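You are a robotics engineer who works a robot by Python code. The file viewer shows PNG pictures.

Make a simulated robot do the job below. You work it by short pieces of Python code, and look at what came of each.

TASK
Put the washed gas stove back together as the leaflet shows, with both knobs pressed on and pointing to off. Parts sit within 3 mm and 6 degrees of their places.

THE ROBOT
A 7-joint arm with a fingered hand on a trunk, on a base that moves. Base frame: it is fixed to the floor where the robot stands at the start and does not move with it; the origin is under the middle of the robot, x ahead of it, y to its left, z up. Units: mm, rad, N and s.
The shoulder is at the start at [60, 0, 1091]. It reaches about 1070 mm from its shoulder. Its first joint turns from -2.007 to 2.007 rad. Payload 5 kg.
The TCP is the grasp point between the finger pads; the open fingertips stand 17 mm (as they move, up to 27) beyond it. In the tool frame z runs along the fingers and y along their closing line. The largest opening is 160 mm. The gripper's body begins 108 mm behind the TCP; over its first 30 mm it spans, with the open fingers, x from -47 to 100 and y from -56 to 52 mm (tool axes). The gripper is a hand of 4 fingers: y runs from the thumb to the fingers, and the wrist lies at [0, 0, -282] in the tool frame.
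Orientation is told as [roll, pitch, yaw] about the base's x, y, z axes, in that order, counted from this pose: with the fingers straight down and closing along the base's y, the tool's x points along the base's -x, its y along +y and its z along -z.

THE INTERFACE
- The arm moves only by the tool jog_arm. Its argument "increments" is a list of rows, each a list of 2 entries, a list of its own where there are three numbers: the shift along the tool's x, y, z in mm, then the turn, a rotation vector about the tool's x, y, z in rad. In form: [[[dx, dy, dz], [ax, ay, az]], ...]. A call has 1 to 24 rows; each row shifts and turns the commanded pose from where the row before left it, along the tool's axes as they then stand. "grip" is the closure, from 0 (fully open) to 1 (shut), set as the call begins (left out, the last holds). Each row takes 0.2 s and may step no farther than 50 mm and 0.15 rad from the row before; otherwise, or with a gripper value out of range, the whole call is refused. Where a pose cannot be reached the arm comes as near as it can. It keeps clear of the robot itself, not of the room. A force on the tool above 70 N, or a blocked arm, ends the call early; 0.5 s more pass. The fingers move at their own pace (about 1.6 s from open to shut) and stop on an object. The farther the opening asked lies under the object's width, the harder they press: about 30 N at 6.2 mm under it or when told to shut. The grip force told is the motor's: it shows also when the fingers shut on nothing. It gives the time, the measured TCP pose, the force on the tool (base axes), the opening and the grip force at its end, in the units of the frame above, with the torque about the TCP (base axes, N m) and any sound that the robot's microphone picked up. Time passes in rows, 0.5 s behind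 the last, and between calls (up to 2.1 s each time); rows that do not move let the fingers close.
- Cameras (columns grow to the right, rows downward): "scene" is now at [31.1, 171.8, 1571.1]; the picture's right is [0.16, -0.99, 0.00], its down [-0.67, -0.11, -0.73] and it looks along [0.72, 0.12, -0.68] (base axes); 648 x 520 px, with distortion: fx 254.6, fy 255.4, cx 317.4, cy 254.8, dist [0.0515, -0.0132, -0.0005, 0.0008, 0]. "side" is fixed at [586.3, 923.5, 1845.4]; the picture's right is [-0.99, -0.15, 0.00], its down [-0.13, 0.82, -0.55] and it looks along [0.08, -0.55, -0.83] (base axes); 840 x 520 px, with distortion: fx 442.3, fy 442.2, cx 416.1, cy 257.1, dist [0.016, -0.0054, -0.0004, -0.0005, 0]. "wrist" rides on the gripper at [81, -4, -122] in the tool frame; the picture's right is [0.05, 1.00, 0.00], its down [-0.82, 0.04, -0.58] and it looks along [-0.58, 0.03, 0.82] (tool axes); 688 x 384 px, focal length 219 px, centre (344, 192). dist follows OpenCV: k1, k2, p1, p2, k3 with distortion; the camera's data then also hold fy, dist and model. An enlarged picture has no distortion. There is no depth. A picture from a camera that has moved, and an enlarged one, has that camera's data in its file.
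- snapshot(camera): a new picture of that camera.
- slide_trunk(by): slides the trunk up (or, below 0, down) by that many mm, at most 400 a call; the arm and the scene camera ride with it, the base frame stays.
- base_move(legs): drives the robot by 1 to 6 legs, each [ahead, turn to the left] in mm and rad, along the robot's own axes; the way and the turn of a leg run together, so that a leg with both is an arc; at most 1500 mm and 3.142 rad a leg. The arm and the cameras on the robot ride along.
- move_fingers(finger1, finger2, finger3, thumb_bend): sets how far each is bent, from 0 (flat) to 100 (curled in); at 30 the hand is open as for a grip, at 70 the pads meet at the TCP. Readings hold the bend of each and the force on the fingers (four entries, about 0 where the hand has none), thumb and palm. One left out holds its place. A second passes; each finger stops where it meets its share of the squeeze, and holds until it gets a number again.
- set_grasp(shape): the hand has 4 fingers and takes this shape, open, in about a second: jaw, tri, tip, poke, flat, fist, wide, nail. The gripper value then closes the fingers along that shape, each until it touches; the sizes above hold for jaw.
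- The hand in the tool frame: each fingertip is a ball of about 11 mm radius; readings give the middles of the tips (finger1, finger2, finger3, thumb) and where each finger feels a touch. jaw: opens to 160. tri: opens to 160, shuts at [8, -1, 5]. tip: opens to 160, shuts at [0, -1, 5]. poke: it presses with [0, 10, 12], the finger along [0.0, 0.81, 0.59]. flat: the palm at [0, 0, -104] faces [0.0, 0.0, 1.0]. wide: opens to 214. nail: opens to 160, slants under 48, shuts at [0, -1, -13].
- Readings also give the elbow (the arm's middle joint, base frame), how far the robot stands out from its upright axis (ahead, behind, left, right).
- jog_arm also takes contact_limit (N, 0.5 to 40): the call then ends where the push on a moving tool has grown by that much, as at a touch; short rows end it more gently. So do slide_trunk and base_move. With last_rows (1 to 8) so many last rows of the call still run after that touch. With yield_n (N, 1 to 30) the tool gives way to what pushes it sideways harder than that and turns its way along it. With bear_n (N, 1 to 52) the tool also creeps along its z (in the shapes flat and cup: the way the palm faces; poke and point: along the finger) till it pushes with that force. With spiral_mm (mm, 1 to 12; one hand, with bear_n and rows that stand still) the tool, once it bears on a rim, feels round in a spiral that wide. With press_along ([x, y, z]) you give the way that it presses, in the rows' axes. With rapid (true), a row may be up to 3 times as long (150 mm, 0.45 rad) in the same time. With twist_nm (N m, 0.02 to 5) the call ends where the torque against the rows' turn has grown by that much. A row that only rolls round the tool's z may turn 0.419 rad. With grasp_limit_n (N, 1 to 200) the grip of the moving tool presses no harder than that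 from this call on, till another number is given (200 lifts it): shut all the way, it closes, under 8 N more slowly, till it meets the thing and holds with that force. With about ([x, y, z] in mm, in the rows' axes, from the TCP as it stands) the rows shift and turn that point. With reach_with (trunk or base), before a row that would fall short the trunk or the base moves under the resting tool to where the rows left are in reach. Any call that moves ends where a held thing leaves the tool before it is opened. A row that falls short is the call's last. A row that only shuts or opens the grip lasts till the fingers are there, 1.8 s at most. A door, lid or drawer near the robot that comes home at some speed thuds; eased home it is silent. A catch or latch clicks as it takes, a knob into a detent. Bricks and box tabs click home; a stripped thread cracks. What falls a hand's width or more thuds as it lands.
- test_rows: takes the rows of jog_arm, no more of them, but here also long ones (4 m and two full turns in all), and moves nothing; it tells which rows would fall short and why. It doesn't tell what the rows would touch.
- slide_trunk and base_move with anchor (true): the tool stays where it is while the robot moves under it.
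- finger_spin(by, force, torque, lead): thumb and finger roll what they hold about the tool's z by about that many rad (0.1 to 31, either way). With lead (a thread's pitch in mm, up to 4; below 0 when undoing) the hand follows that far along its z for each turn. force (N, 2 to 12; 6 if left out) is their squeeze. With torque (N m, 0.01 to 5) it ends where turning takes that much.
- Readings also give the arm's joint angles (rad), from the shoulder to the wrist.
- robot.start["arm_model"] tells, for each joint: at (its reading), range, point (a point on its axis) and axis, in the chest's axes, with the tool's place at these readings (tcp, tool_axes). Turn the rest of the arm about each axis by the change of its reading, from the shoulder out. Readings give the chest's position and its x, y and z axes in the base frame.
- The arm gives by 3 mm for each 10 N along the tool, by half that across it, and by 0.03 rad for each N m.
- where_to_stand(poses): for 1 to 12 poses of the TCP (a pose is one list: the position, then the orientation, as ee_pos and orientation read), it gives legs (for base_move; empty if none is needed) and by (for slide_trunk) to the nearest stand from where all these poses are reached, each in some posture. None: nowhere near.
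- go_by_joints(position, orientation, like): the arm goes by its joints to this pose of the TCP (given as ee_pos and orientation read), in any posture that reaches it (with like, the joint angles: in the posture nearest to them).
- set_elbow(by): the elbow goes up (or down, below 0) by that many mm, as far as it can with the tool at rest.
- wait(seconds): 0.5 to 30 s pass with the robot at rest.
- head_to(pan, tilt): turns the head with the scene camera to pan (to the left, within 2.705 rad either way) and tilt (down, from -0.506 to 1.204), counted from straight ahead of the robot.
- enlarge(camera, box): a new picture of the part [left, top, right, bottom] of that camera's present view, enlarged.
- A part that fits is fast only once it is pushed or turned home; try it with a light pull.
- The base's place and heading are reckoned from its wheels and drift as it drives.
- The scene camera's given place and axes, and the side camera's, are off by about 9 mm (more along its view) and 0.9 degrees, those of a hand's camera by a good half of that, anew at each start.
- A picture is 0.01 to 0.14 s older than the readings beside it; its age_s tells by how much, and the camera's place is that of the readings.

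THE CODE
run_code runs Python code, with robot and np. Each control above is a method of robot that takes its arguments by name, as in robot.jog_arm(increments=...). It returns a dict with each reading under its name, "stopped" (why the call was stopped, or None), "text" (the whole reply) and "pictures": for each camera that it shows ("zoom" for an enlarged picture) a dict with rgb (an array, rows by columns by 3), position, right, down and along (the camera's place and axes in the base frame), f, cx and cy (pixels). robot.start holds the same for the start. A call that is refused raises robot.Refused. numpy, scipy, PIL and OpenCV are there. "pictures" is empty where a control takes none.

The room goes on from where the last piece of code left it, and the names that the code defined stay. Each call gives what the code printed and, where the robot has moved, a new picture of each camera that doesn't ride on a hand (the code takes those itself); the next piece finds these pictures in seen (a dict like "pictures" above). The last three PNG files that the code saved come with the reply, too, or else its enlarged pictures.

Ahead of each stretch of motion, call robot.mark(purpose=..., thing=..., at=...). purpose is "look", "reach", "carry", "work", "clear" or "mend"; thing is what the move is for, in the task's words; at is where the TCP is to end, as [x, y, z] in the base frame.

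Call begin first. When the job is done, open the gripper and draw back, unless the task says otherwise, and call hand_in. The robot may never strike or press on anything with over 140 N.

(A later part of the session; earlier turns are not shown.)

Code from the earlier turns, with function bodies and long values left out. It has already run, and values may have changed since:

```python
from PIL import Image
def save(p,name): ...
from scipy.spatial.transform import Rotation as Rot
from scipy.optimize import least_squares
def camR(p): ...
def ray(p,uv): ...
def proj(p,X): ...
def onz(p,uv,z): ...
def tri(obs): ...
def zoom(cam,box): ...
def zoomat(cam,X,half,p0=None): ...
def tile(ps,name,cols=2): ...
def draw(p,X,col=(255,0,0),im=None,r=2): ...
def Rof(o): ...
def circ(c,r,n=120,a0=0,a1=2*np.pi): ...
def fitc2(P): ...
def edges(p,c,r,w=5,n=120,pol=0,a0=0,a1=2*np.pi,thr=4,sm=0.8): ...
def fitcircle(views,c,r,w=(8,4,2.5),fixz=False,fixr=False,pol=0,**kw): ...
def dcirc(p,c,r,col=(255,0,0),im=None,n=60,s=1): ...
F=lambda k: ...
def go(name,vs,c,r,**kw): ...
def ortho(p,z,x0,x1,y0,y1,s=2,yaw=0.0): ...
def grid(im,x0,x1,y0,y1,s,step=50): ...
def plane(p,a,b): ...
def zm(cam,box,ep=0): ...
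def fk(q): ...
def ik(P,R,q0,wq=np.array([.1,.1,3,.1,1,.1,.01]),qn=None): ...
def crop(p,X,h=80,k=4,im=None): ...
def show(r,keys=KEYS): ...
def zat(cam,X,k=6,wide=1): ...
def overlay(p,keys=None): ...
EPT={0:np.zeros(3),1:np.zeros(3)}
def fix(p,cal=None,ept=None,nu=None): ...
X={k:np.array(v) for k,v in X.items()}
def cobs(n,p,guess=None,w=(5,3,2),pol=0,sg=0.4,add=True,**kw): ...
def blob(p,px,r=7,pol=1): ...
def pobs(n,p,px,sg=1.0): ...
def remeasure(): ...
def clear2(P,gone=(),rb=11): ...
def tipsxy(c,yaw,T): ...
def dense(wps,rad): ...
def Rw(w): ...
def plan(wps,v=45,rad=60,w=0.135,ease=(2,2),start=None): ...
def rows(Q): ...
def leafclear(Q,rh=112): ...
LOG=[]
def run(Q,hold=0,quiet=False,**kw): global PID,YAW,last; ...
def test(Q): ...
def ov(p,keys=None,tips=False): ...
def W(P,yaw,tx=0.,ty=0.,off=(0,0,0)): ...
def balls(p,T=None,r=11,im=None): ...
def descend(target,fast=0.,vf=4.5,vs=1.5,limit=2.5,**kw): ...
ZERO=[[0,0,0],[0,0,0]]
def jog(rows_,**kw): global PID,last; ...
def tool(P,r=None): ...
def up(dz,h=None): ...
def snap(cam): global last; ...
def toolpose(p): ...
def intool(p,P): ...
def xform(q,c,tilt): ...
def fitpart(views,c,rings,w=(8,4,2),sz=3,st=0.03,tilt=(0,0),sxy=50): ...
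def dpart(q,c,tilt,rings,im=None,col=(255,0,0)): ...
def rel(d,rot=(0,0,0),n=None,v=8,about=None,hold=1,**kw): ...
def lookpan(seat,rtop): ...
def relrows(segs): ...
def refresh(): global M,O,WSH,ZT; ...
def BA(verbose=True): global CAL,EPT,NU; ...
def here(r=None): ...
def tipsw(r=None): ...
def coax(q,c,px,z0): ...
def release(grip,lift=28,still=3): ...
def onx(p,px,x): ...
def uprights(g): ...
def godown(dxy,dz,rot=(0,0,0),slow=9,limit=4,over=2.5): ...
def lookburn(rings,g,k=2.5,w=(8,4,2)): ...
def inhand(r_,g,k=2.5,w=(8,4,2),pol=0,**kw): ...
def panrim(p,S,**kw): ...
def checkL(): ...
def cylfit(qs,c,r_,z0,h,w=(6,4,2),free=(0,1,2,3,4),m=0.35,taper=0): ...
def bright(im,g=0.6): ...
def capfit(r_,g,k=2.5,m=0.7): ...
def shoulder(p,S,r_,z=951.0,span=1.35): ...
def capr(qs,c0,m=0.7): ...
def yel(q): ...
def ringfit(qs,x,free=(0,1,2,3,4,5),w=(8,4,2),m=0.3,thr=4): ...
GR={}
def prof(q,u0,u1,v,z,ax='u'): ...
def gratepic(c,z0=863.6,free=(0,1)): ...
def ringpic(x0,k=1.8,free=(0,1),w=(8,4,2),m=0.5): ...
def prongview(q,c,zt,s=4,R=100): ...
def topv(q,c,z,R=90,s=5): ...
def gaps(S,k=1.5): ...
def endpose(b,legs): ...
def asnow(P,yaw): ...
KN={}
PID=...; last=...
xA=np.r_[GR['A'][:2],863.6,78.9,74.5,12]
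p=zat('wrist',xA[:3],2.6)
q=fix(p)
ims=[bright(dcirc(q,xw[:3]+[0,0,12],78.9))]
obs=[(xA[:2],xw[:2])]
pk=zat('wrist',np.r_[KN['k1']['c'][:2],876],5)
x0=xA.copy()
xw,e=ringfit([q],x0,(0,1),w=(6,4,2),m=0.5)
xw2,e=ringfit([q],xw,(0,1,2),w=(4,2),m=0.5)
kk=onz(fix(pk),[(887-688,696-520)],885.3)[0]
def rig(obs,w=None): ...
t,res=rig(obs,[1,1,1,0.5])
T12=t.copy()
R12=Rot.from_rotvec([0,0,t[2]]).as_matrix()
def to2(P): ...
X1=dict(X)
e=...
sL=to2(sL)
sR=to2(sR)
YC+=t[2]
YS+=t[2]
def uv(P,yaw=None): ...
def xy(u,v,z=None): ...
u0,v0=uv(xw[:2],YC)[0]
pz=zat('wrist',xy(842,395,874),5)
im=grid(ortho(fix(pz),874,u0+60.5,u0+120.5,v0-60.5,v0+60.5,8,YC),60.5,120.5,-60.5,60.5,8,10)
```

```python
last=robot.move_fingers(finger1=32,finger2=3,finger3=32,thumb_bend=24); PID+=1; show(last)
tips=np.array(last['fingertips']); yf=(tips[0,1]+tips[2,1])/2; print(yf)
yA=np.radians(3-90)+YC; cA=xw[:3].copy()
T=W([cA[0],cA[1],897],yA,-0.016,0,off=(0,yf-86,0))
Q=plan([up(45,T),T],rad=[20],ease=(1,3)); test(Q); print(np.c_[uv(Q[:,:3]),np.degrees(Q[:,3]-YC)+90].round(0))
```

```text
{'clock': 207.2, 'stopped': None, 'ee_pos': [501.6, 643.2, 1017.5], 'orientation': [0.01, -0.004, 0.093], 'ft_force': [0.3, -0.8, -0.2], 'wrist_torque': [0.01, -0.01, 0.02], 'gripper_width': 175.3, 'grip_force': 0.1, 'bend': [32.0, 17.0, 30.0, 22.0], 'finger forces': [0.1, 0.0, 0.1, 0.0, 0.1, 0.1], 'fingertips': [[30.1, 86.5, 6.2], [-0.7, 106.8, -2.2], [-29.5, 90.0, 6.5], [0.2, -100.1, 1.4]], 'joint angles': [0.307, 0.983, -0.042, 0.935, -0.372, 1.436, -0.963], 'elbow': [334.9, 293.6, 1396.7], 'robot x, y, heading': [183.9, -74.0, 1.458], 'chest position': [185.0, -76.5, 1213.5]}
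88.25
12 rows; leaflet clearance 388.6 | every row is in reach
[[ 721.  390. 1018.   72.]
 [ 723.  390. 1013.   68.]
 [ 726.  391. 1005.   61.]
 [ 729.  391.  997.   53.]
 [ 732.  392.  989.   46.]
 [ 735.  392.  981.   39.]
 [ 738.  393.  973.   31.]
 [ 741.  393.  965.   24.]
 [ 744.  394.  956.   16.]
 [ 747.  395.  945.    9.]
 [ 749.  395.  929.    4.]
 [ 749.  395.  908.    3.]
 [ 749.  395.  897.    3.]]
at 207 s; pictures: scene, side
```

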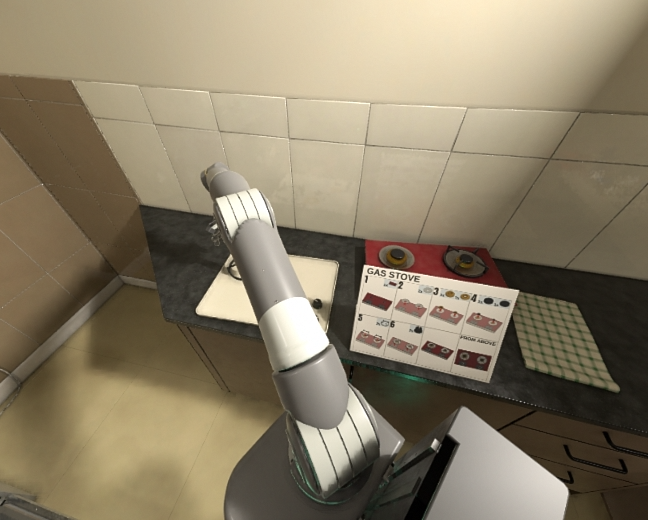

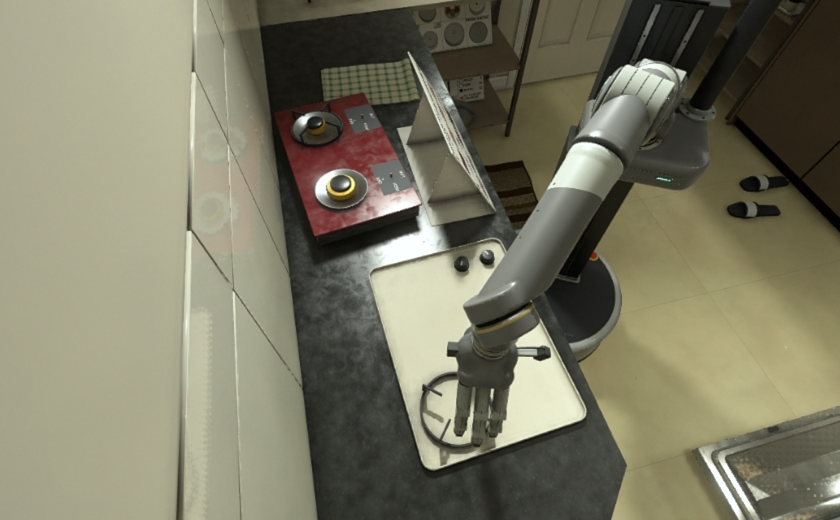

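```python
run(Q)
p,x=ringpic(xw,free=(0,1,2)); p,xf=ringpic(xw,free=(0,1))
T_=tipsw(); print(uv(T_)-uv(x[:3]), np.linalg.norm(T_[:,:2]-x[:2],axis=1)-78.9-[11,11,11,13])
a=zat('side',cA+[0,0,20],4)
tile([bright(balls(p,im=dcirc(fix(p),x[:3]+[0,0,12],78.9))),bright(balls(a))],'a.png')
```

```text
{'clock': 210.0, 'stopped': None, 'ee_pos': [526.8, 659.8, 897.7], 'orientation': [0.016, 0.001, -1.104], 'ft_force': [0.7, -0.2, 0.2], 'wrist_torque': [-0.05, 0.03, 0.0], 'gripper_width': 175.2, 'grip_force': 0.2, 'bend': [32.0, 3.0, 30.0, 22.0], 'finger forces': [0.0, 0.1, 0.0, 0.1, 0.0, 0.0], 'fingertips': [[30.1, 86.5, 6.2], [0.3, 123.1, -14.0], [-29.5, 90.0, 6.5], [0.2, -100.1, 1.4]], 'joint angles': [0.248, 1.239, -0.253, 0.773, -0.127, 1.346, 0.176], 'elbow': [335.5, 332.4, 1304.5], 'robot x, y, heading': [183.9, -74.0, 1.458], 'chest position': [185.0, -76.6, 1213.5]}
err [1.47 0.31 0.74] [1.6 0.9 0.5] mrad
ring [529.61 659.48 862.07] 0.06 in tool [-1.24  1.2  36.03] tcp [527.46 659.79 898.08  -1.1    0.01  -0.01]
ring [528.84 660.96 863.6 ] 0.14 in tool [ 0.43  1.2  34.51] tcp [527.46 659.79 898.08  -1.1    0.01  -0.01]
[[  82.97   35.92   31.21]
 [ 120.81    8.14   52.  ]
 [  89.72  -23.4    30.97]
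 [-101.77   -4.12   32.99]] [ 0.51 31.18  2.82  9.96]
at 210 s; pictures: scene, side, a.png
```

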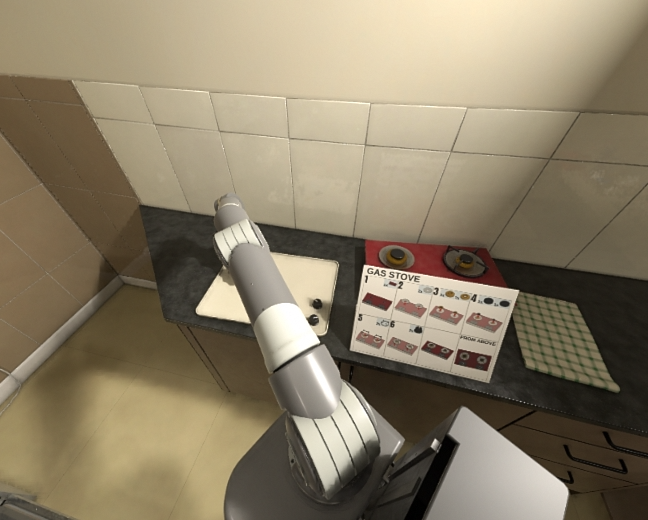

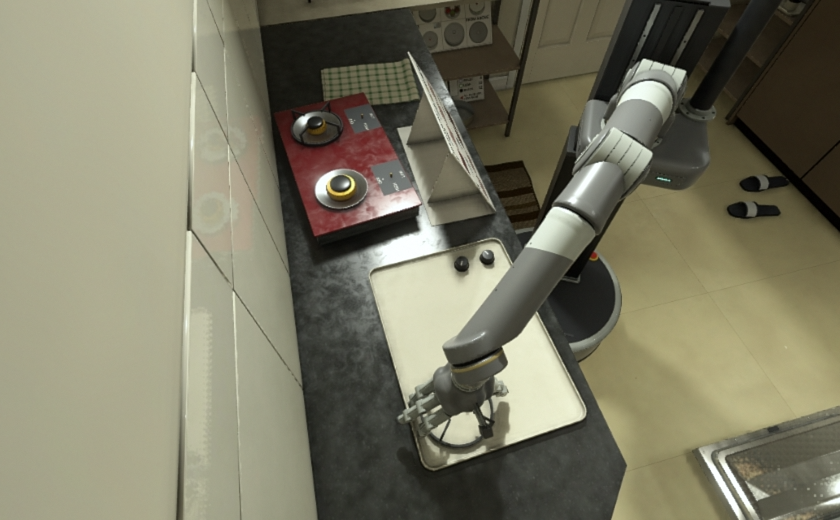

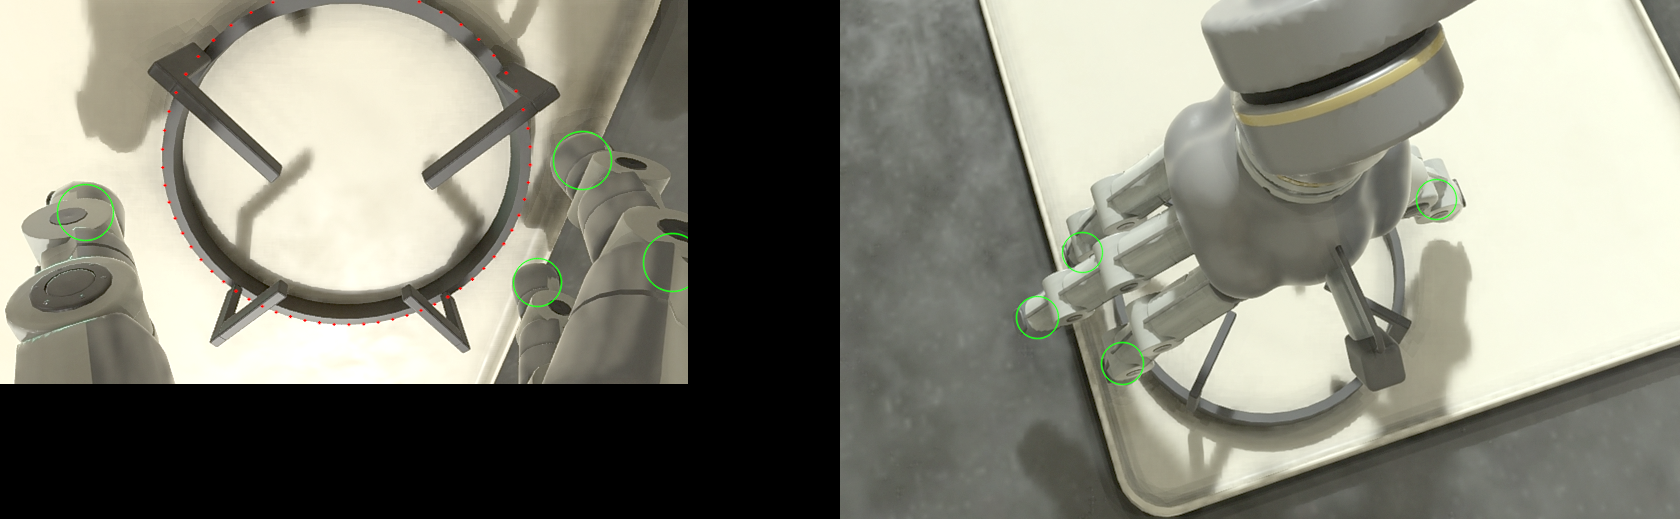

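```python
o,Rt=toolpose(p); G=o+Rt@np.array([-0.7,1.2,35.5]); h=here(); yA2=h[3]-np.radians(2)
tg=W(G,yA2,-0.016,0,off=(0,2.0,16.0)); d=tg[:3]-h[:3]; print(d)
rel([d[0],d[1],-5],[0,0,-np.radians(2)],n=1,hold=0,grasp_limit_n=20)
jog(relrows([([0,0,-11],4),([0,0,-7],5)]),contact_limit=4)
p,x=ringpic(x,free=(0,1,2))
T_=tipsw(); print(uv(T_)-uv(x[:3]), np.linalg.norm(T_[:,:2]-x[:2],axis=1)-78.9-[11,11,11,13])
a=zat('side',cA+[0,0,20],4)
tile([bright(balls(p,im=dcirc(fix(p),x[:3]+[0,0,12],78.9))),bright(a['rgb'])],'a.png')
```

```text
[ -0.15  -0.77 -19.51]
{'clock': 210.6, 'stopped': None, 'ee_pos': [523.8, 658.5, 892.0], 'orientation': [0.015, -0.001, -1.139], 'ft_force': [-0.5, 0.1, 0.8], 'wrist_torque': [-0.03, 0.01, 0.02], 'gripper_width': 175.2, 'grip_force': 0.1, 'bend': [32.0, 3.0, 32.0, 22.0], 'finger forces': [0.0, 0.0, 0.1, 0.0, 0.1, 0.0], 'fingertips': [[30.1, 86.5, 6.2], [0.3, 122.7, -12.6], [-30.3, 86.7, 5.6], [0.2, -100.1, 1.4]]}
{'clock': 213.0, 'stopped': "stopped in row 9: the force on the tool changed by as much as was asked; the commanded pose now lies on the row's line, as far along as the tool got", 'ee_pos': [527.1, 660.6, 878.3], 'orientation': [0.021, 0.0, -1.138], 'ft_force': [0.2, 0.3, 1.5], 'wrist_torque': [0.08, -0.12, -0.05], 'gripper_width': 175.2, 'grip_force': 0.7, 'bend': [32.0, 3.0, 32.0, 22.0], 'finger forces': [0.9, 0.0, 0.5, 0.0, 0.0, 0.1], 'fingertips': [[30.2, 85.9, 6.9], [0.3, 122.7, -12.6], [-30.3, 86.7, 5.6], [0.1, -102.0, -0.4]], 'touch': [[29.5, 86.7, 15.8], None, [-29.8, 87.5, 16.2], None]}
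ring [528.97 658.84 862.  ] 0.09 in tool [-1.61  1.54 16.83] tcp [526.6  659.52 878.79  -1.14   0.01  -0.02]
[[  83.53   33.41   11.56]
 [ 120.51    4.21   31.76]
 [  85.45  -27.06   12.87]
 [-103.87   -0.27   15.23]] [ 0.06 30.68 -0.26 11.97]
at 213 s; pictures: scene, side, a.png
```

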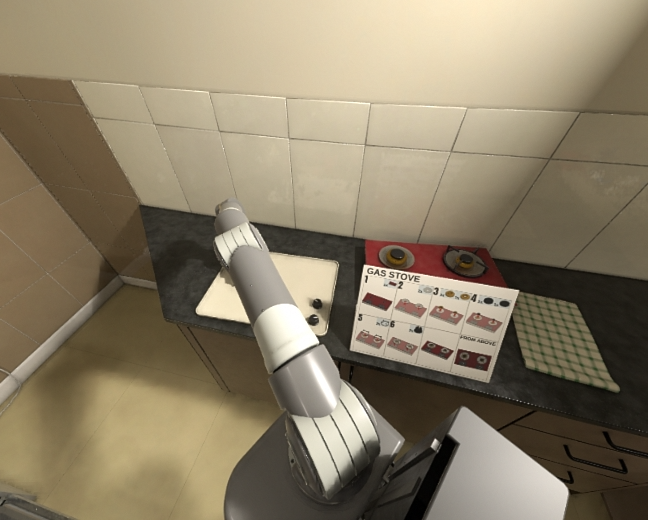

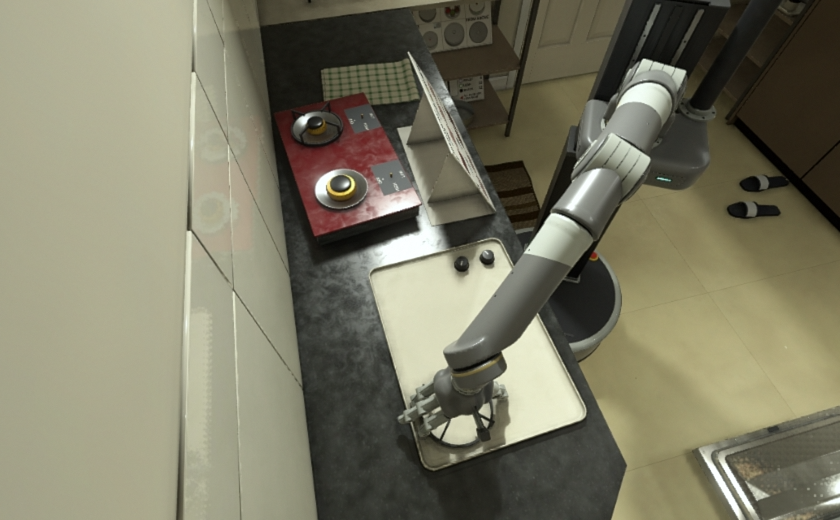

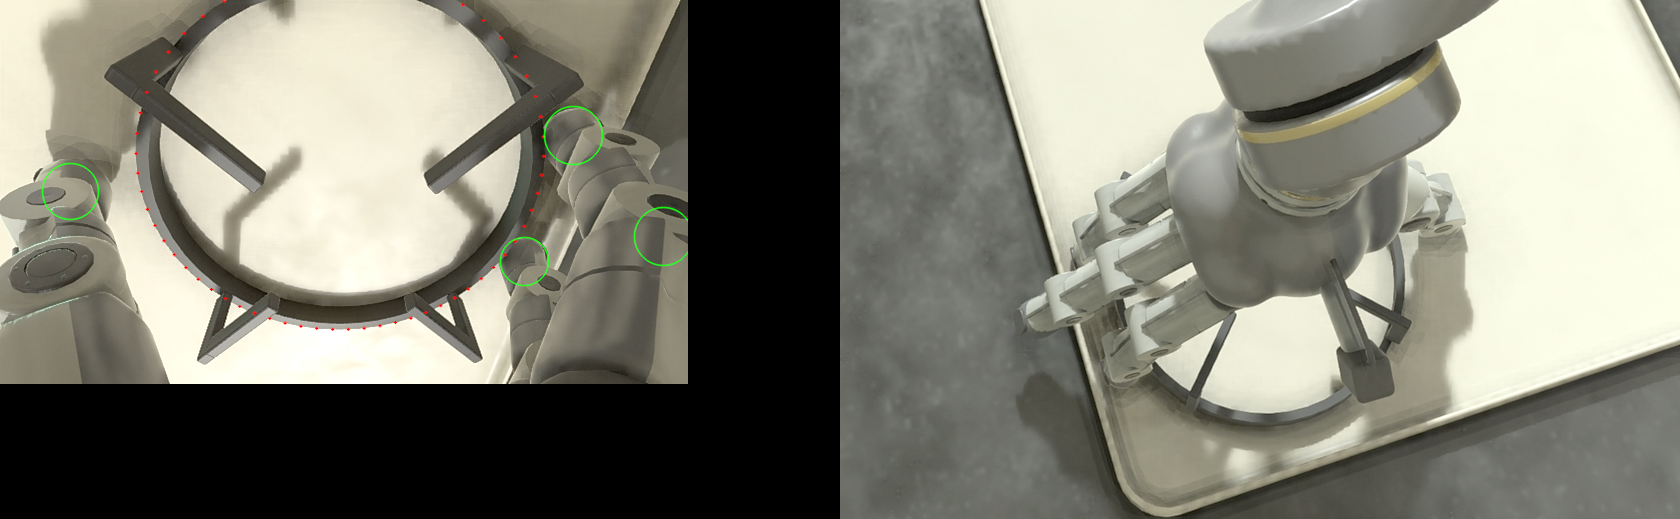

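```python
last=robot.move_fingers(finger1=48,finger3=48,thumb_bend=48); PID+=1; show(last); print(last['touch'])
ff=last['finger forces']
if not(ff[0]>4 and ff[2]>4 and ff[4]>8):
    jog(relrows([([0,0,1.0],1)])+[ZERO]*2); ff=last['finger forces']
robot.mark(purpose='carry',thing='left grate',at=[float(sL[0]),float(sL[1]),945])
if ff[0]>4 and ff[2]>4 and ff[4]>8:
    jog(relrows([([-1,-0.5,7],2),([-2,-1,18],2)]))
x2=x.copy(); x2[:3]=here()[:3]+Rw(here())@np.array([-1,0,17.5])
p,x2=ringpic(x2,free=(0,1,2))
a=zat('side',cA+[0,0,20],4)
tile([bright(balls(p,im=dcirc(fix(p),x2[:3]+[0,0,12],78.9))),bright(a['rgb'])],'a.png')
```

```text
{'clock': 214.3, 'stopped': None, 'ee_pos': [529.0, 659.6, 877.8], 'orientation': [0.028, -0.002, -1.134], 'ft_force': [2.7, 0.9, 2.8], 'wrist_torque': [0.08, -0.31, 0.07], 'gripper_width': 174.3, 'grip_force': 2.4, 'bend': [35.0, 3.0, 35.0, 22.0], 'finger forces': [0.5, 0.1, 4.3, 0.0, 0.0, 0.0], 'fingertips': [[29.9, 80.7, 6.7], [0.3, 122.7, -12.6], [-30.4, 81.1, 8.6], [-0.2, -104.2, -1.7]], 'joint angles': [0.243, 1.265, -0.258, 0.771, -0.112, 1.307, 0.225], 'elbow': [332.7, 336.7, 1296.3], 'robot x, y, heading': [183.9, -74.0, 1.458], 'chest position': [185.1, -76.6, 1213.5]}
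[[28.8, 73.8, 9.6], None, [-28.6, 82.6, 15.2], None]
{'clock': 215.4, 'stopped': None, 'ee_pos': [528.5, 659.6, 878.1], 'orientation': [0.026, -0.003, -1.137], 'ft_force': [3.4, 1.1, 3.3], 'wrist_torque': [0.02, -0.29, 0.06], 'gripper_width': 167.8, 'grip_force': 2.8, 'bend': [35.0, 3.0, 35.0, 22.0], 'finger forces': [0.6, 0.1, 4.2, 0.0, 0.0, 0.0], 'fingertips': [[29.7, 80.5, 7.3], [0.3, 122.7, -12.6], [-29.7, 79.7, 8.1], [0.0, -100.1, 0.4]], 'touch': [[28.0, 72.1, 8.2], None, [-28.5, 82.3, 14.7], None]}
ring [526.77 657.61 862.05] 0.07 in tool [-1.03 -3.01 17.87] tcp [528.65 659.63 879.99  -1.14   0.01  -0.02]
at 215 s; pictures: scene, side, a.png
```

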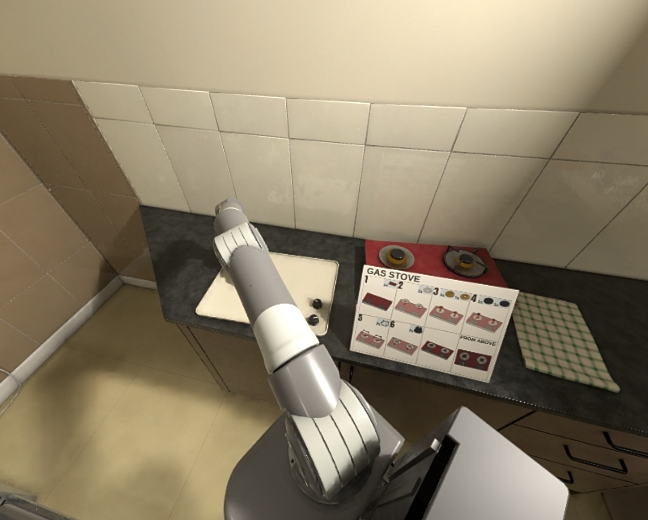

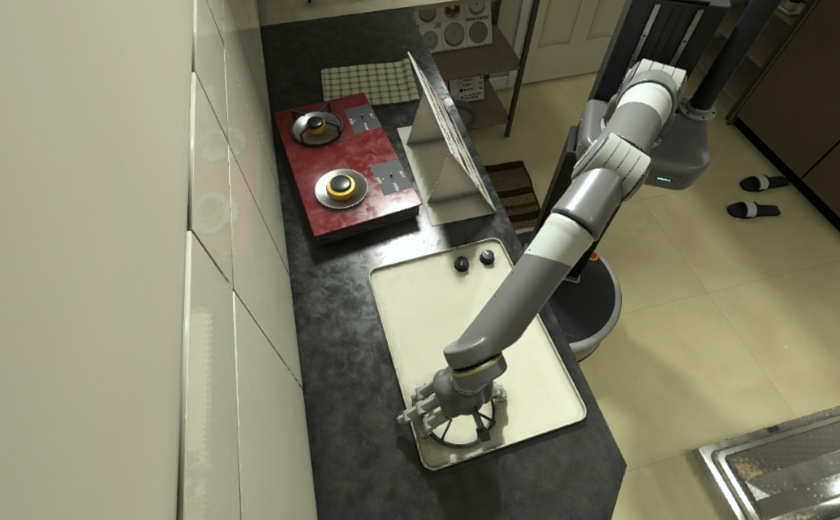

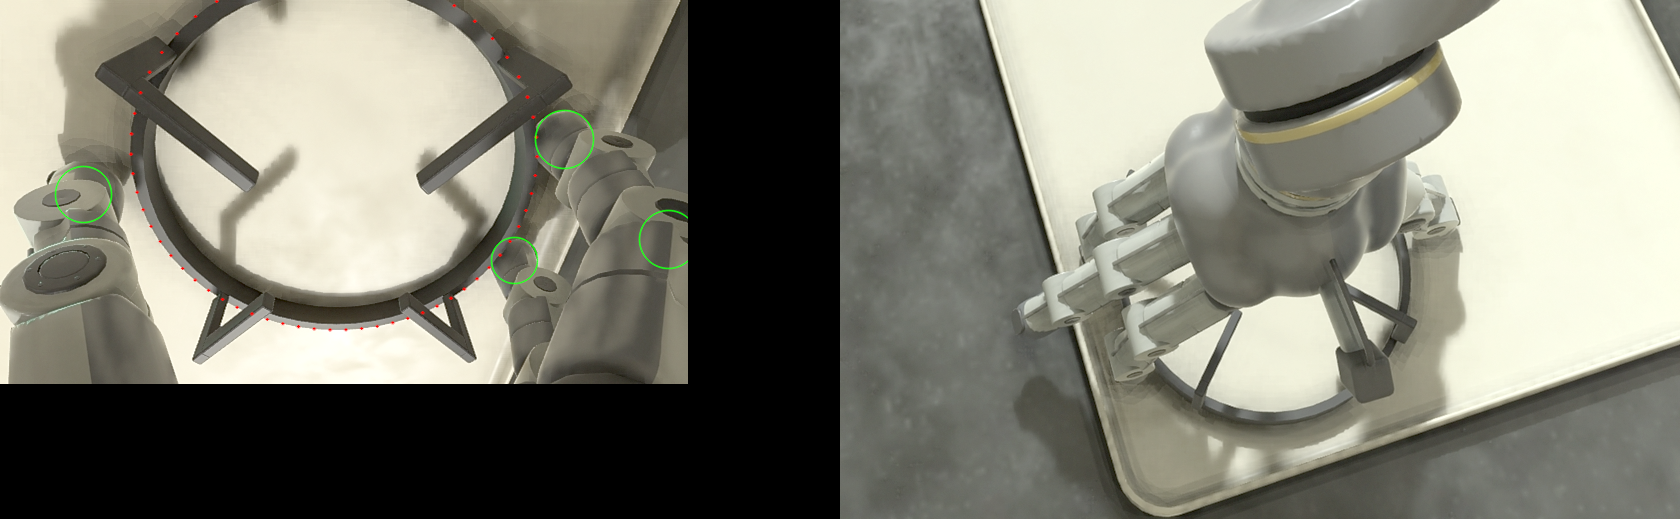

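```python
robot.mark(purpose='reach',thing='left grate',at=[528,660,880])
jog(relrows([([0,0,1.0],1)])+[ZERO]*4); print(last['text'][-700:])
```

```text
{'clock': 216.6, 'stopped': None, 'ee_pos': [527.8, 658.7, 880.0], 'orientation': [0.025, 0.0, -1.136], 'ft_force': [3.1, 2.8, 2.1], 'wrist_torque': [0.05, -0.22, 0.07], 'gripper_width': 169.3, 'grip_force': 2.0, 'bend': [36.0, 3.0, 36.0, 22.0], 'finger forces': [1.0, 0.0, 3.2, 0.0, 0.0, 0.1], 'fingertips': [[30.5, 77.6, 7.8], [0.3, 122.7, -12.6], [-29.8, 78.6, 9.4], [0.3, -103.9, -1.2]], 'touch': [[27.0, 69.0, 5.1], None, [-28.2, 82.3, 16.8], None]}

grip_force: 2.0
shape: fingers
bend: [36.0, 3.0, 36.0, 22.0]
finger forces: [1.0, 0.0, 3.2, 0.0, 0.0, 0.1]
fingertips: [[30.5, 77.6, 7.8], [0.3, 122.7, -12.6], [-29.8, 78.6, 9.4], [0.3, -103.9, -1.2]]
touch: [[27.0, 69.0, 5.1], -, [-28.2, 82.3, 16.8], -]
joint angles: [0.243, 1.26, -0.257, 0.777, -0.112, 1.309, 0.223]
elbow: [336.1, 335.9, 1295.1]
joints allow a turn about the tool's z of: [3.142, -3.491]
trunk travel left (down, up): [-823.0, 167.0]
robot x, y, heading: [183.9, -74.0, 1.458]
stands out: [863.0, 302.0, 345.0, 379.0]
chest position: [185.1, -76.5, 1213.5]
chest axes: [[0.1137, 0.9935, -0.0001], [-0.9935, 0.1137, 0.0002], [0.0002, 0.0001, 1.0]]
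head pan, tilt: [-0.798, 0.749]
at 217 s; pictures: scene, side
```

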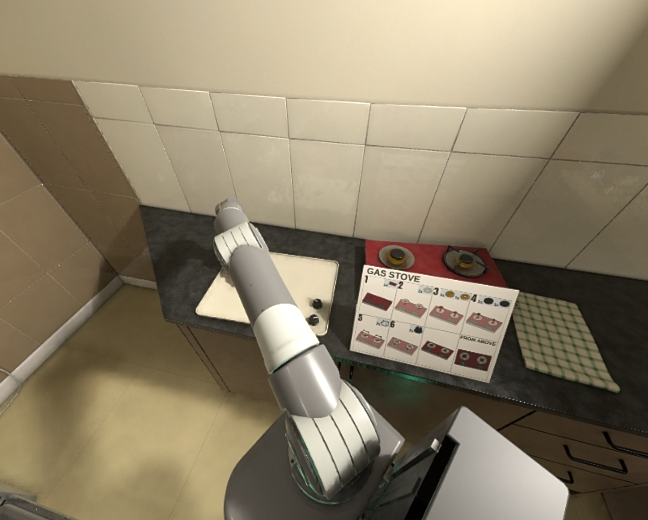

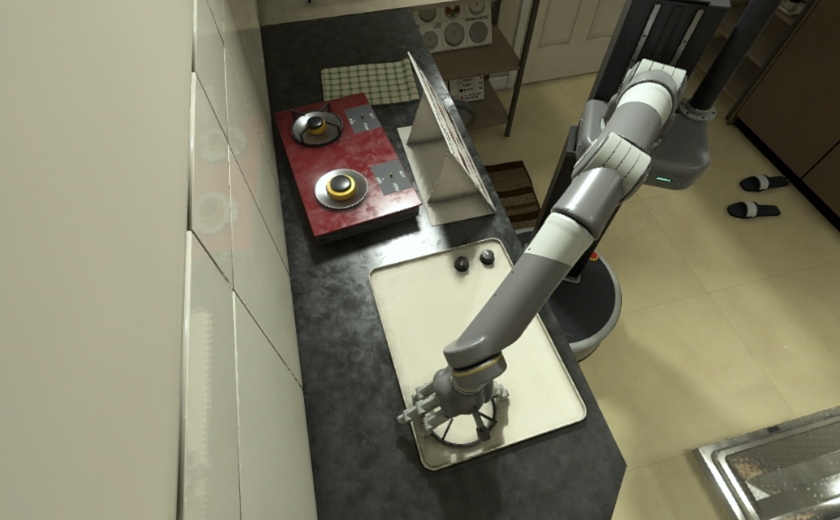

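```python
last=robot.move_fingers(thumb_bend=48); PID+=1; show(last); print(last.get('touch'))
x2[:3]=here()[:3]+Rw(here())@np.array([-1,-5,18.5])
p,x2=ringpic(x2,free=(0,1,2),w=(10,6,3,2))
a=zat('side',cA+[0,0,20],4)
tile([bright(balls(p,im=dcirc(fix(p),x2[:3]+[0,0,12],78.9))),bright(a['rgb'])],'a.png')
```

```text
{'clock': 217.9, 'stopped': None, 'ee_pos': [528.0, 658.7, 880.1], 'orientation': [0.025, 0.0, -1.136], 'ft_force': [2.3, 2.9, 2.9], 'wrist_torque': [0.02, -0.26, 0.07], 'gripper_width': 170.4, 'grip_force': 1.9, 'bend': [36.0, 3.0, 36.0, 23.0], 'finger forces': [0.9, 0.0, 3.7, 0.1, 0.1, 0.1], 'fingertips': [[30.5, 77.6, 7.8], [0.3, 122.7, -12.6], [-30.4, 77.4, 8.6], [-0.3, -105.3, -1.7]], 'joint angles': [0.243, 1.26, -0.258, 0.777, -0.112, 1.307, 0.223], 'elbow': [336.1, 335.9, 1295.1], 'robot x, y, heading': [183.9, -74.0, 1.458], 'chest position': [185.1, -76.5, 1213.5]}
[[27.3, 68.3, 6.7], None, [-29.4, 80.4, 17.0], None]
ring [523.88 656.85 862.89] 0.07 in tool [-0.47 -4.78 18.62] tcp [527.59 659.14 881.62  -1.13   0.01  -0.02]
at 218 s; pictures: scene, side, a.png
```

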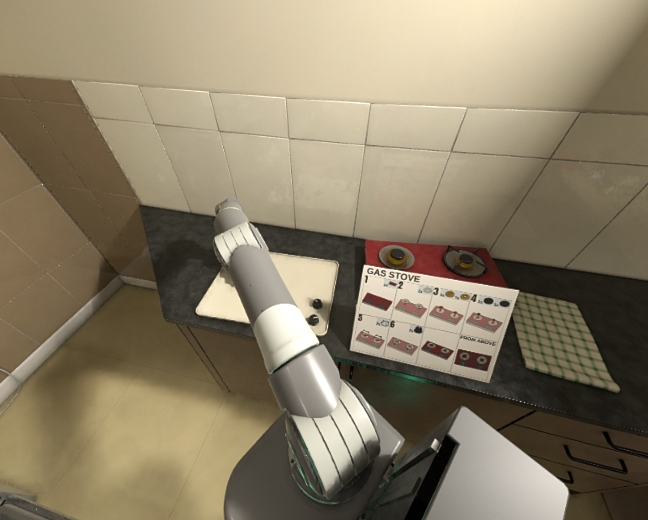

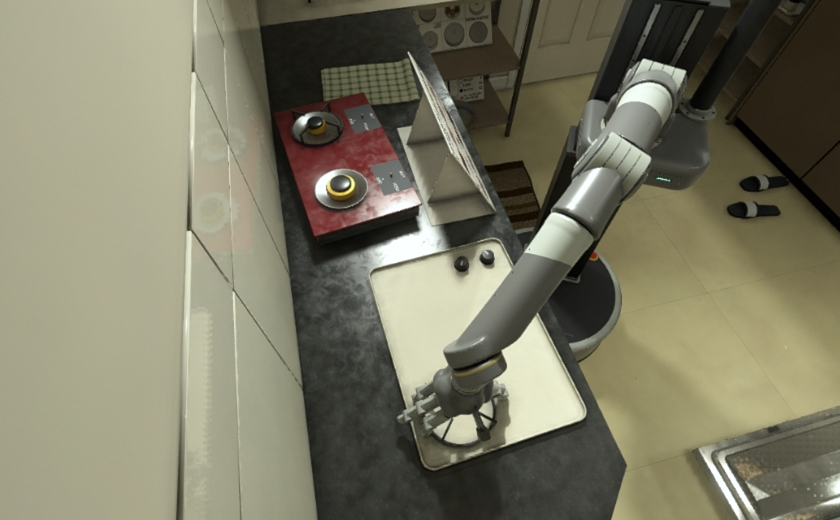

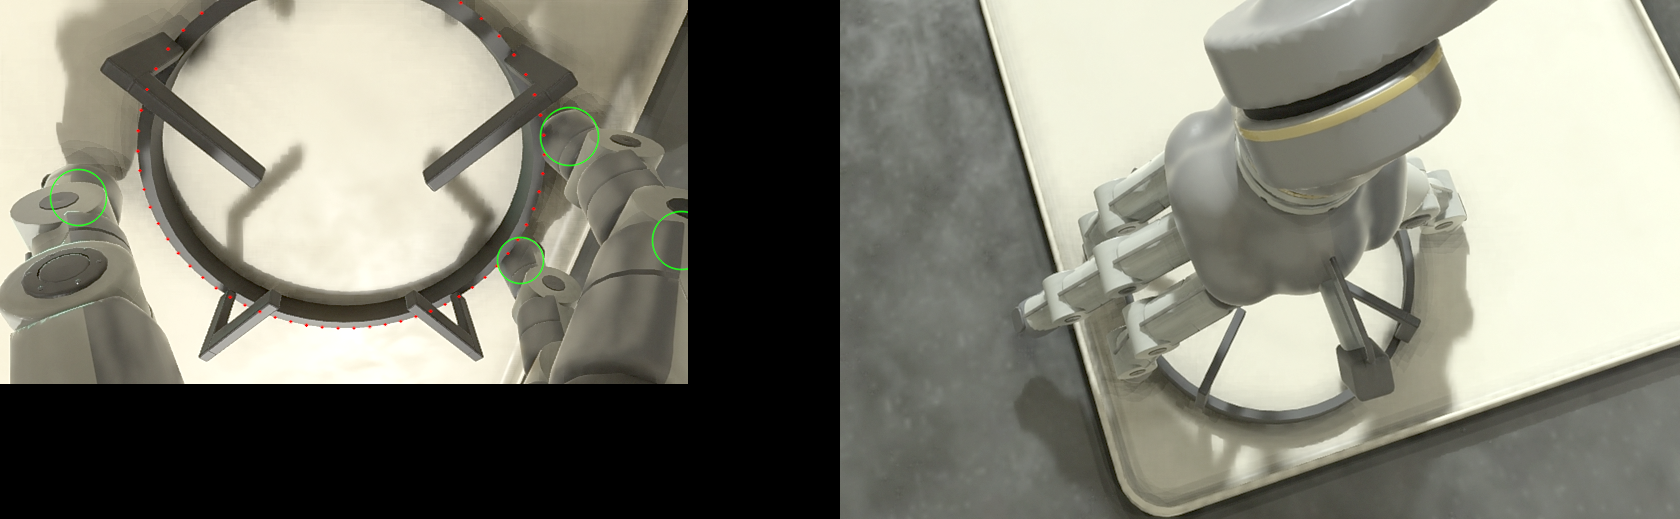

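```python
last=robot.move_fingers(finger1=48,finger2=8,finger3=48,thumb_bend=48); PID+=1; show(last); print(last.get('touch'))
x2[:3]=here()[:3]+Rw(here())@np.array([-1,-5,18.5])
p,x2=ringpic(x2,free=(0,1,2),w=(10,6,3,2))
a=zat('side',cA+[0,0,20],4)
tile([bright(balls(p,im=dcirc(fix(p),x2[:3]+[0,0,12],78.9))),bright(a['rgb'])],'a.png')
```

```text
{'clock': 219.2, 'stopped': None, 'ee_pos': [527.1, 658.7, 880.8], 'orientation': [0.024, 0.0, -1.138], 'ft_force': [1.5, 1.5, 2.9], 'wrist_torque': [0.14, -0.32, -0.01], 'gripper_width': 160.0, 'grip_force': 2.4, 'bend': [39.0, 7.0, 38.0, 27.0], 'finger forces': [3.6, 0.0, 1.6, 0.1, 0.2, 0.0], 'fingertips': [[29.3, 71.8, 8.1], [-0.3, 117.8, -9.1], [-29.4, 75.6, 9.6], [-0.7, -100.2, -0.2]], 'joint angles': [0.243, 1.257, -0.257, 0.782, -0.11, 1.304, 0.227], 'elbow': [335.7, 334.3, 1296.5], 'robot x, y, heading': [183.9, -74.0, 1.458], 'chest position': [185.0, -76.7, 1213.5]}
[[28.6, 71.2, 14.2], None, [-30.9, 81.2, 19.2], None]
ring [520.35 655.13 862.01] 0.05 in tool [-1.53 -9.33 19.22] tcp [527.76 660.2  881.45  -1.14   0.01  -0.02]
at 219 s; pictures: scene, side, a.png
```

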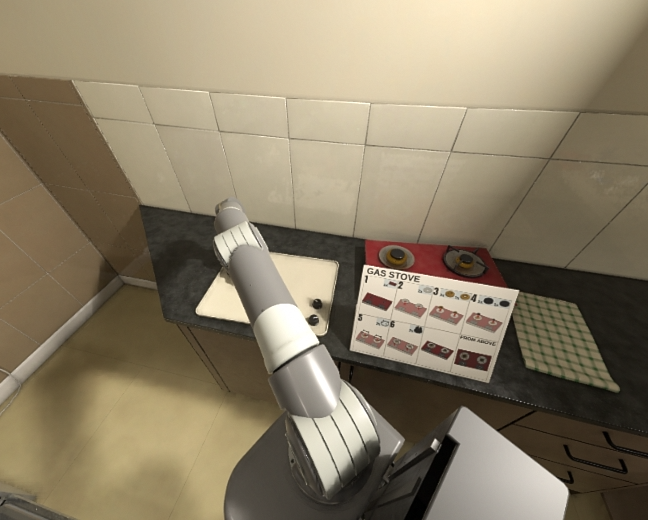

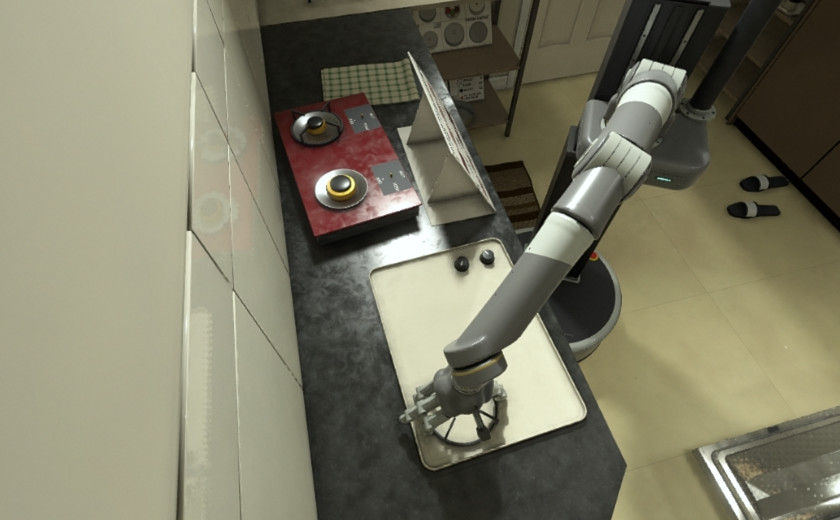

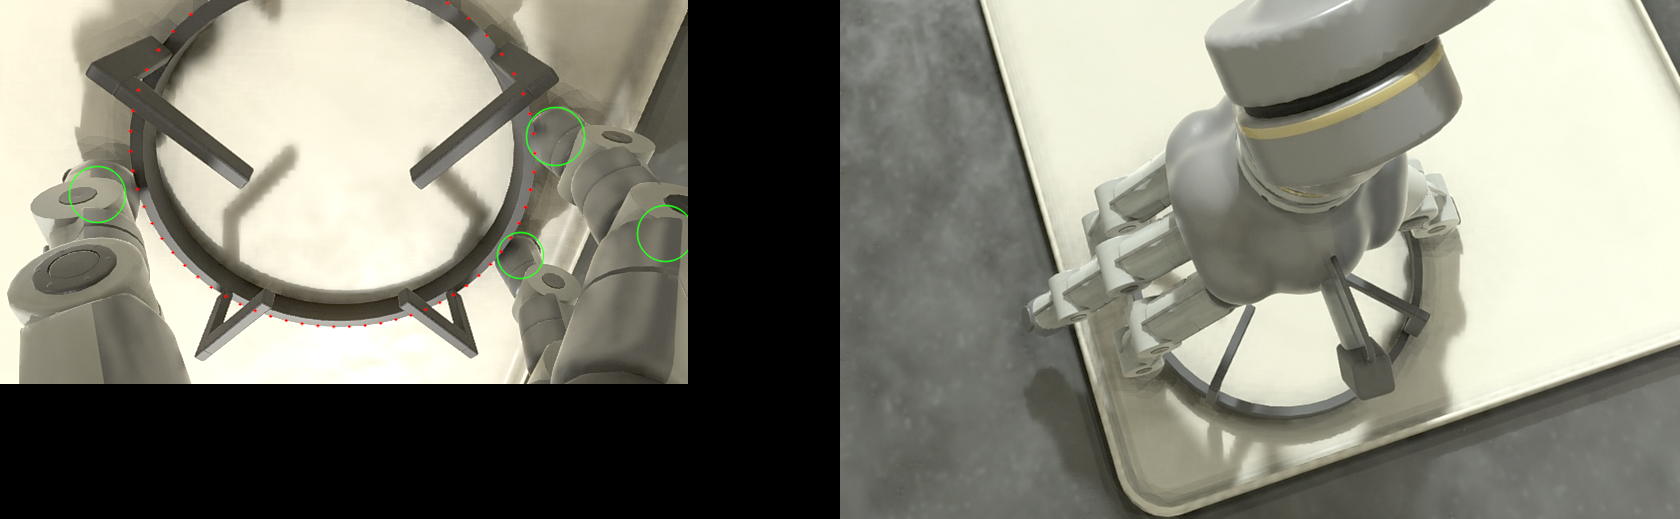

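```python
robot.mark(purpose='mend',thing='left grate',at=[520,655,880])
o,Rt=toolpose(p); G=o+Rt@np.array([-1.5,-9.3,19.2]); h=here()
yA3=h[3]+np.radians(1.5); tg=W(G,yA3,-0.012,0,off=(-0.5,0,22.5)); d=tg[:3]-h[:3]; rot=Rot.from_matrix(Rw(tg)@Rw(h).T).as_rotvec(); print(d,rot*1000)
Rt=Rof(last['orientation'])
R_=relrows([([0,0,5],1)])+[[(Rt.T@np.r_[d[:2],0]/2).round(3).tolist(),(Rt.T@np.array([0,0.005,rot[2]])/2).round(5).tolist()]]*2+[ZERO]*3
jog(R_,grip=0.22); print(last['shape'])
x2[:3]=G
p,x2=ringpic(x2,free=(0,1,2),w=(10,6,3,2))
T_=tipsw(); print(uv(T_)-uv(x2[:3]), np.linalg.norm(T_[:,:2]-x2[:2],axis=1)-78.9-[11,11,11,13])
a=zat('side',cA+[0,0,20],4)
tile([bright(balls(p,im=dcirc(fix(p),x2[:3]+[0,0,12],78.9))),bright(a['rgb'])],'a.png')
```

```text
[-7.85 -4.71  3.07] [-6.37 11.12 26.17]
{'clock': 220.9, 'stopped': None, 'ee_pos': [519.7, 654.8, 885.3], 'orientation': [0.016, 0.0, -1.119], 'ft_force': [3.2, -0.1, 2.1], 'wrist_torque': [0.07, -0.13, -0.04], 'gripper_width': 154.4, 'grip_force': 0.1, 'bend': [37.0, 24.0, 36.0, 29.0], 'finger forces': [2.7, 0.0, 1.0, 0.0, 0.0, 0.0], 'fingertips': [[30.6, 75.3, 8.2], [-0.5, 97.0, 4.8], [-30.9, 77.0, 9.0], [0.0, -102.1, -1.4]], 'touch': [[28.4, 66.3, 11.2], None, [-28.2, 68.4, 10.6], None]}
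wide
ring [514.14 651.32 861.91] 0.06 in tool [-0.73 -7.12 23.57] tcp [520.18 654.97 885.79  -1.12   0.01  -0.01]
[[ 81.06  34.67  16.9 ]
 [103.99   4.51  20.61]
 [ 85.36 -26.7   16.06]
 [-95.02  -3.37  23.66]] [-1.74 14.19 -0.46  3.18]
at 222 s; pictures: scene, side, a.png
```

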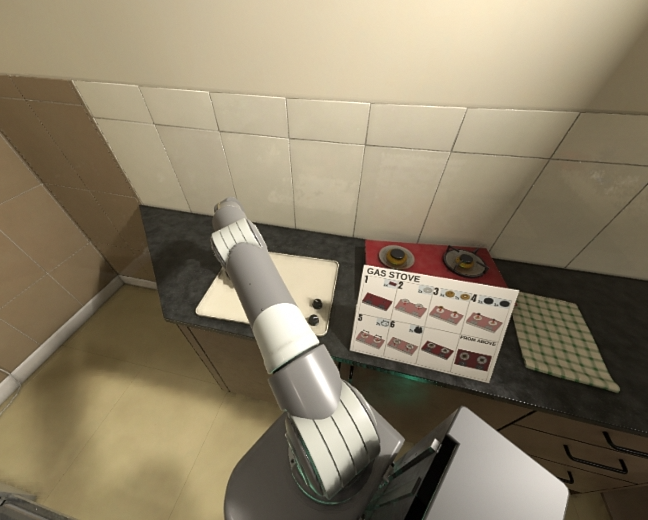

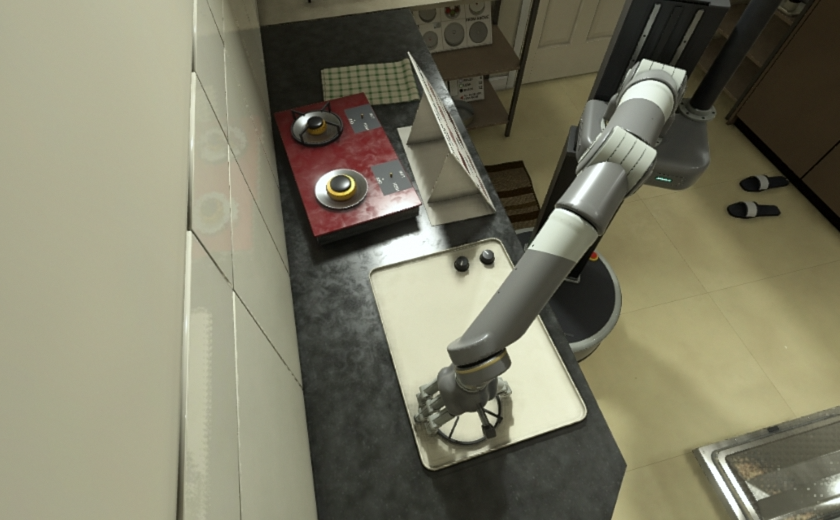

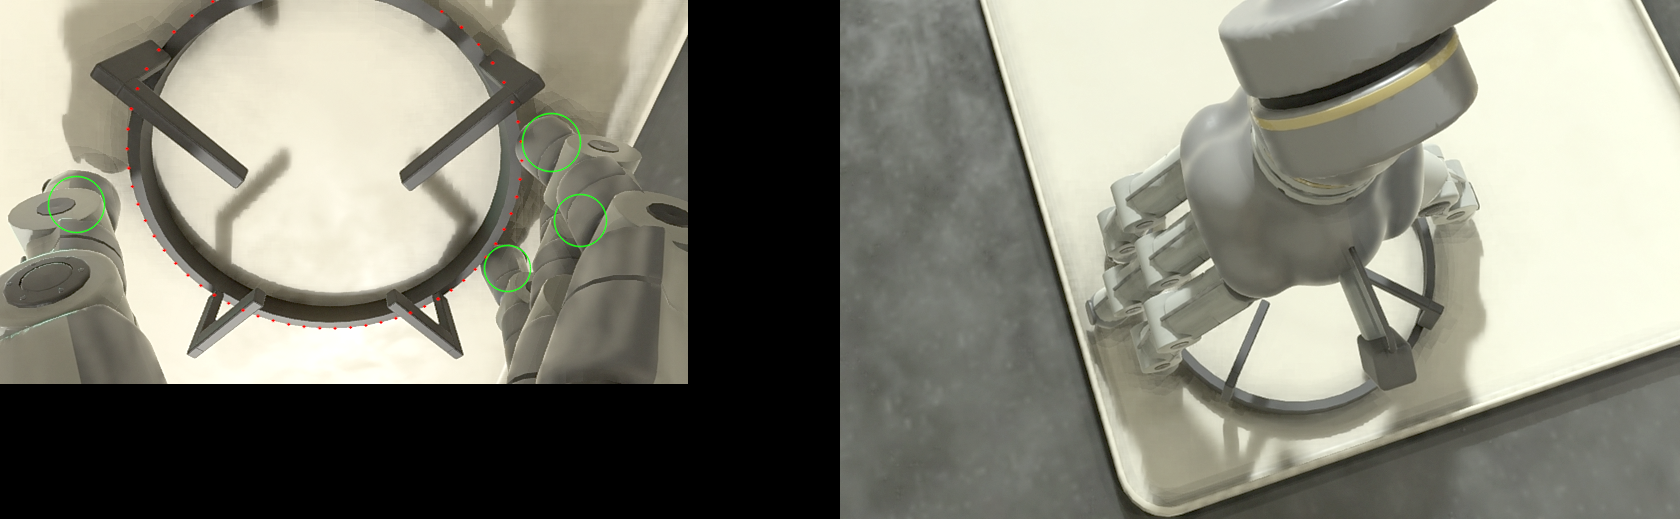

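```python
r=robot.snapshot(camera='wrist'); print(r['text'])
p,x2=ringpic(x2,free=(0,1,2),w=(10,6,3,2)); print(uv(x2[:3]))
```

```text
taken
ring [513.81 650.53 861.64] 0.07 in tool [-1.37 -7.25 23.63] tcp [519.55 654.77 885.37  -1.12   0.01  -0.01]
[[735.23 391.53 861.64]]
at 225 s; pictures: 606_zoom.png
```

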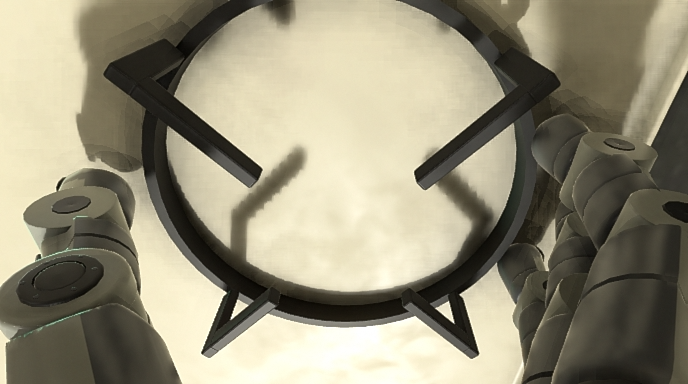

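```python
jog([ZERO]*4,grip=0.1)
p,x2=ringpic(x2,free=(0,1,2),w=(10,6,3,2)); print(uv(x2[:3]))
T_=tipsw(); print(uv(T_)-uv(x2[:3]), np.linalg.norm(T_[:,:2]-x2[:2],axis=1)-78.9-[11,11,11,13])
a=zat('side',cA+[0,0,20],4)
tile([bright(balls(p,im=dcirc(fix(p),x2[:3]+[0,0,12],78.9))),bright(a['rgb'])],'a.png')
```

```text
{'clock': 228.3, 'stopped': None, 'ee_pos': [518.3, 654.6, 884.6], 'orientation': [0.01, -0.003, -1.117], 'ft_force': [0.2, 0.0, -1.0], 'wrist_torque': [0.01, 0.0, -0.01], 'gripper_width': 193.0, 'grip_force': 0.1, 'bend': [18.0, 18.0, 18.0, 1.0], 'finger forces': [0.1, 0.0, 0.0, 0.0, 0.0, 0.0], 'fingertips': [[30.6, 105.8, -4.3], [0.2, 106.9, -3.6], [-29.6, 106.1, -5.0], [0.2, -108.6, -7.3]]}
ring [510.82 650.24 862.3 ] 0.09 in tool [-1.74 -9.43 23.17] tcp [518.35 655.85 885.55  -1.12   0.    -0.01]
[[732.38 392.47 862.3 ]]
[[113.54  37.08  28.49]
 [115.91   6.75  27.8 ]
 [116.33 -23.05  29.2 ]
 [-99.43  -2.19  29.58]] [29.54 26.2  28.7   7.55]
at 228 s; pictures: scene, side, a.png
```

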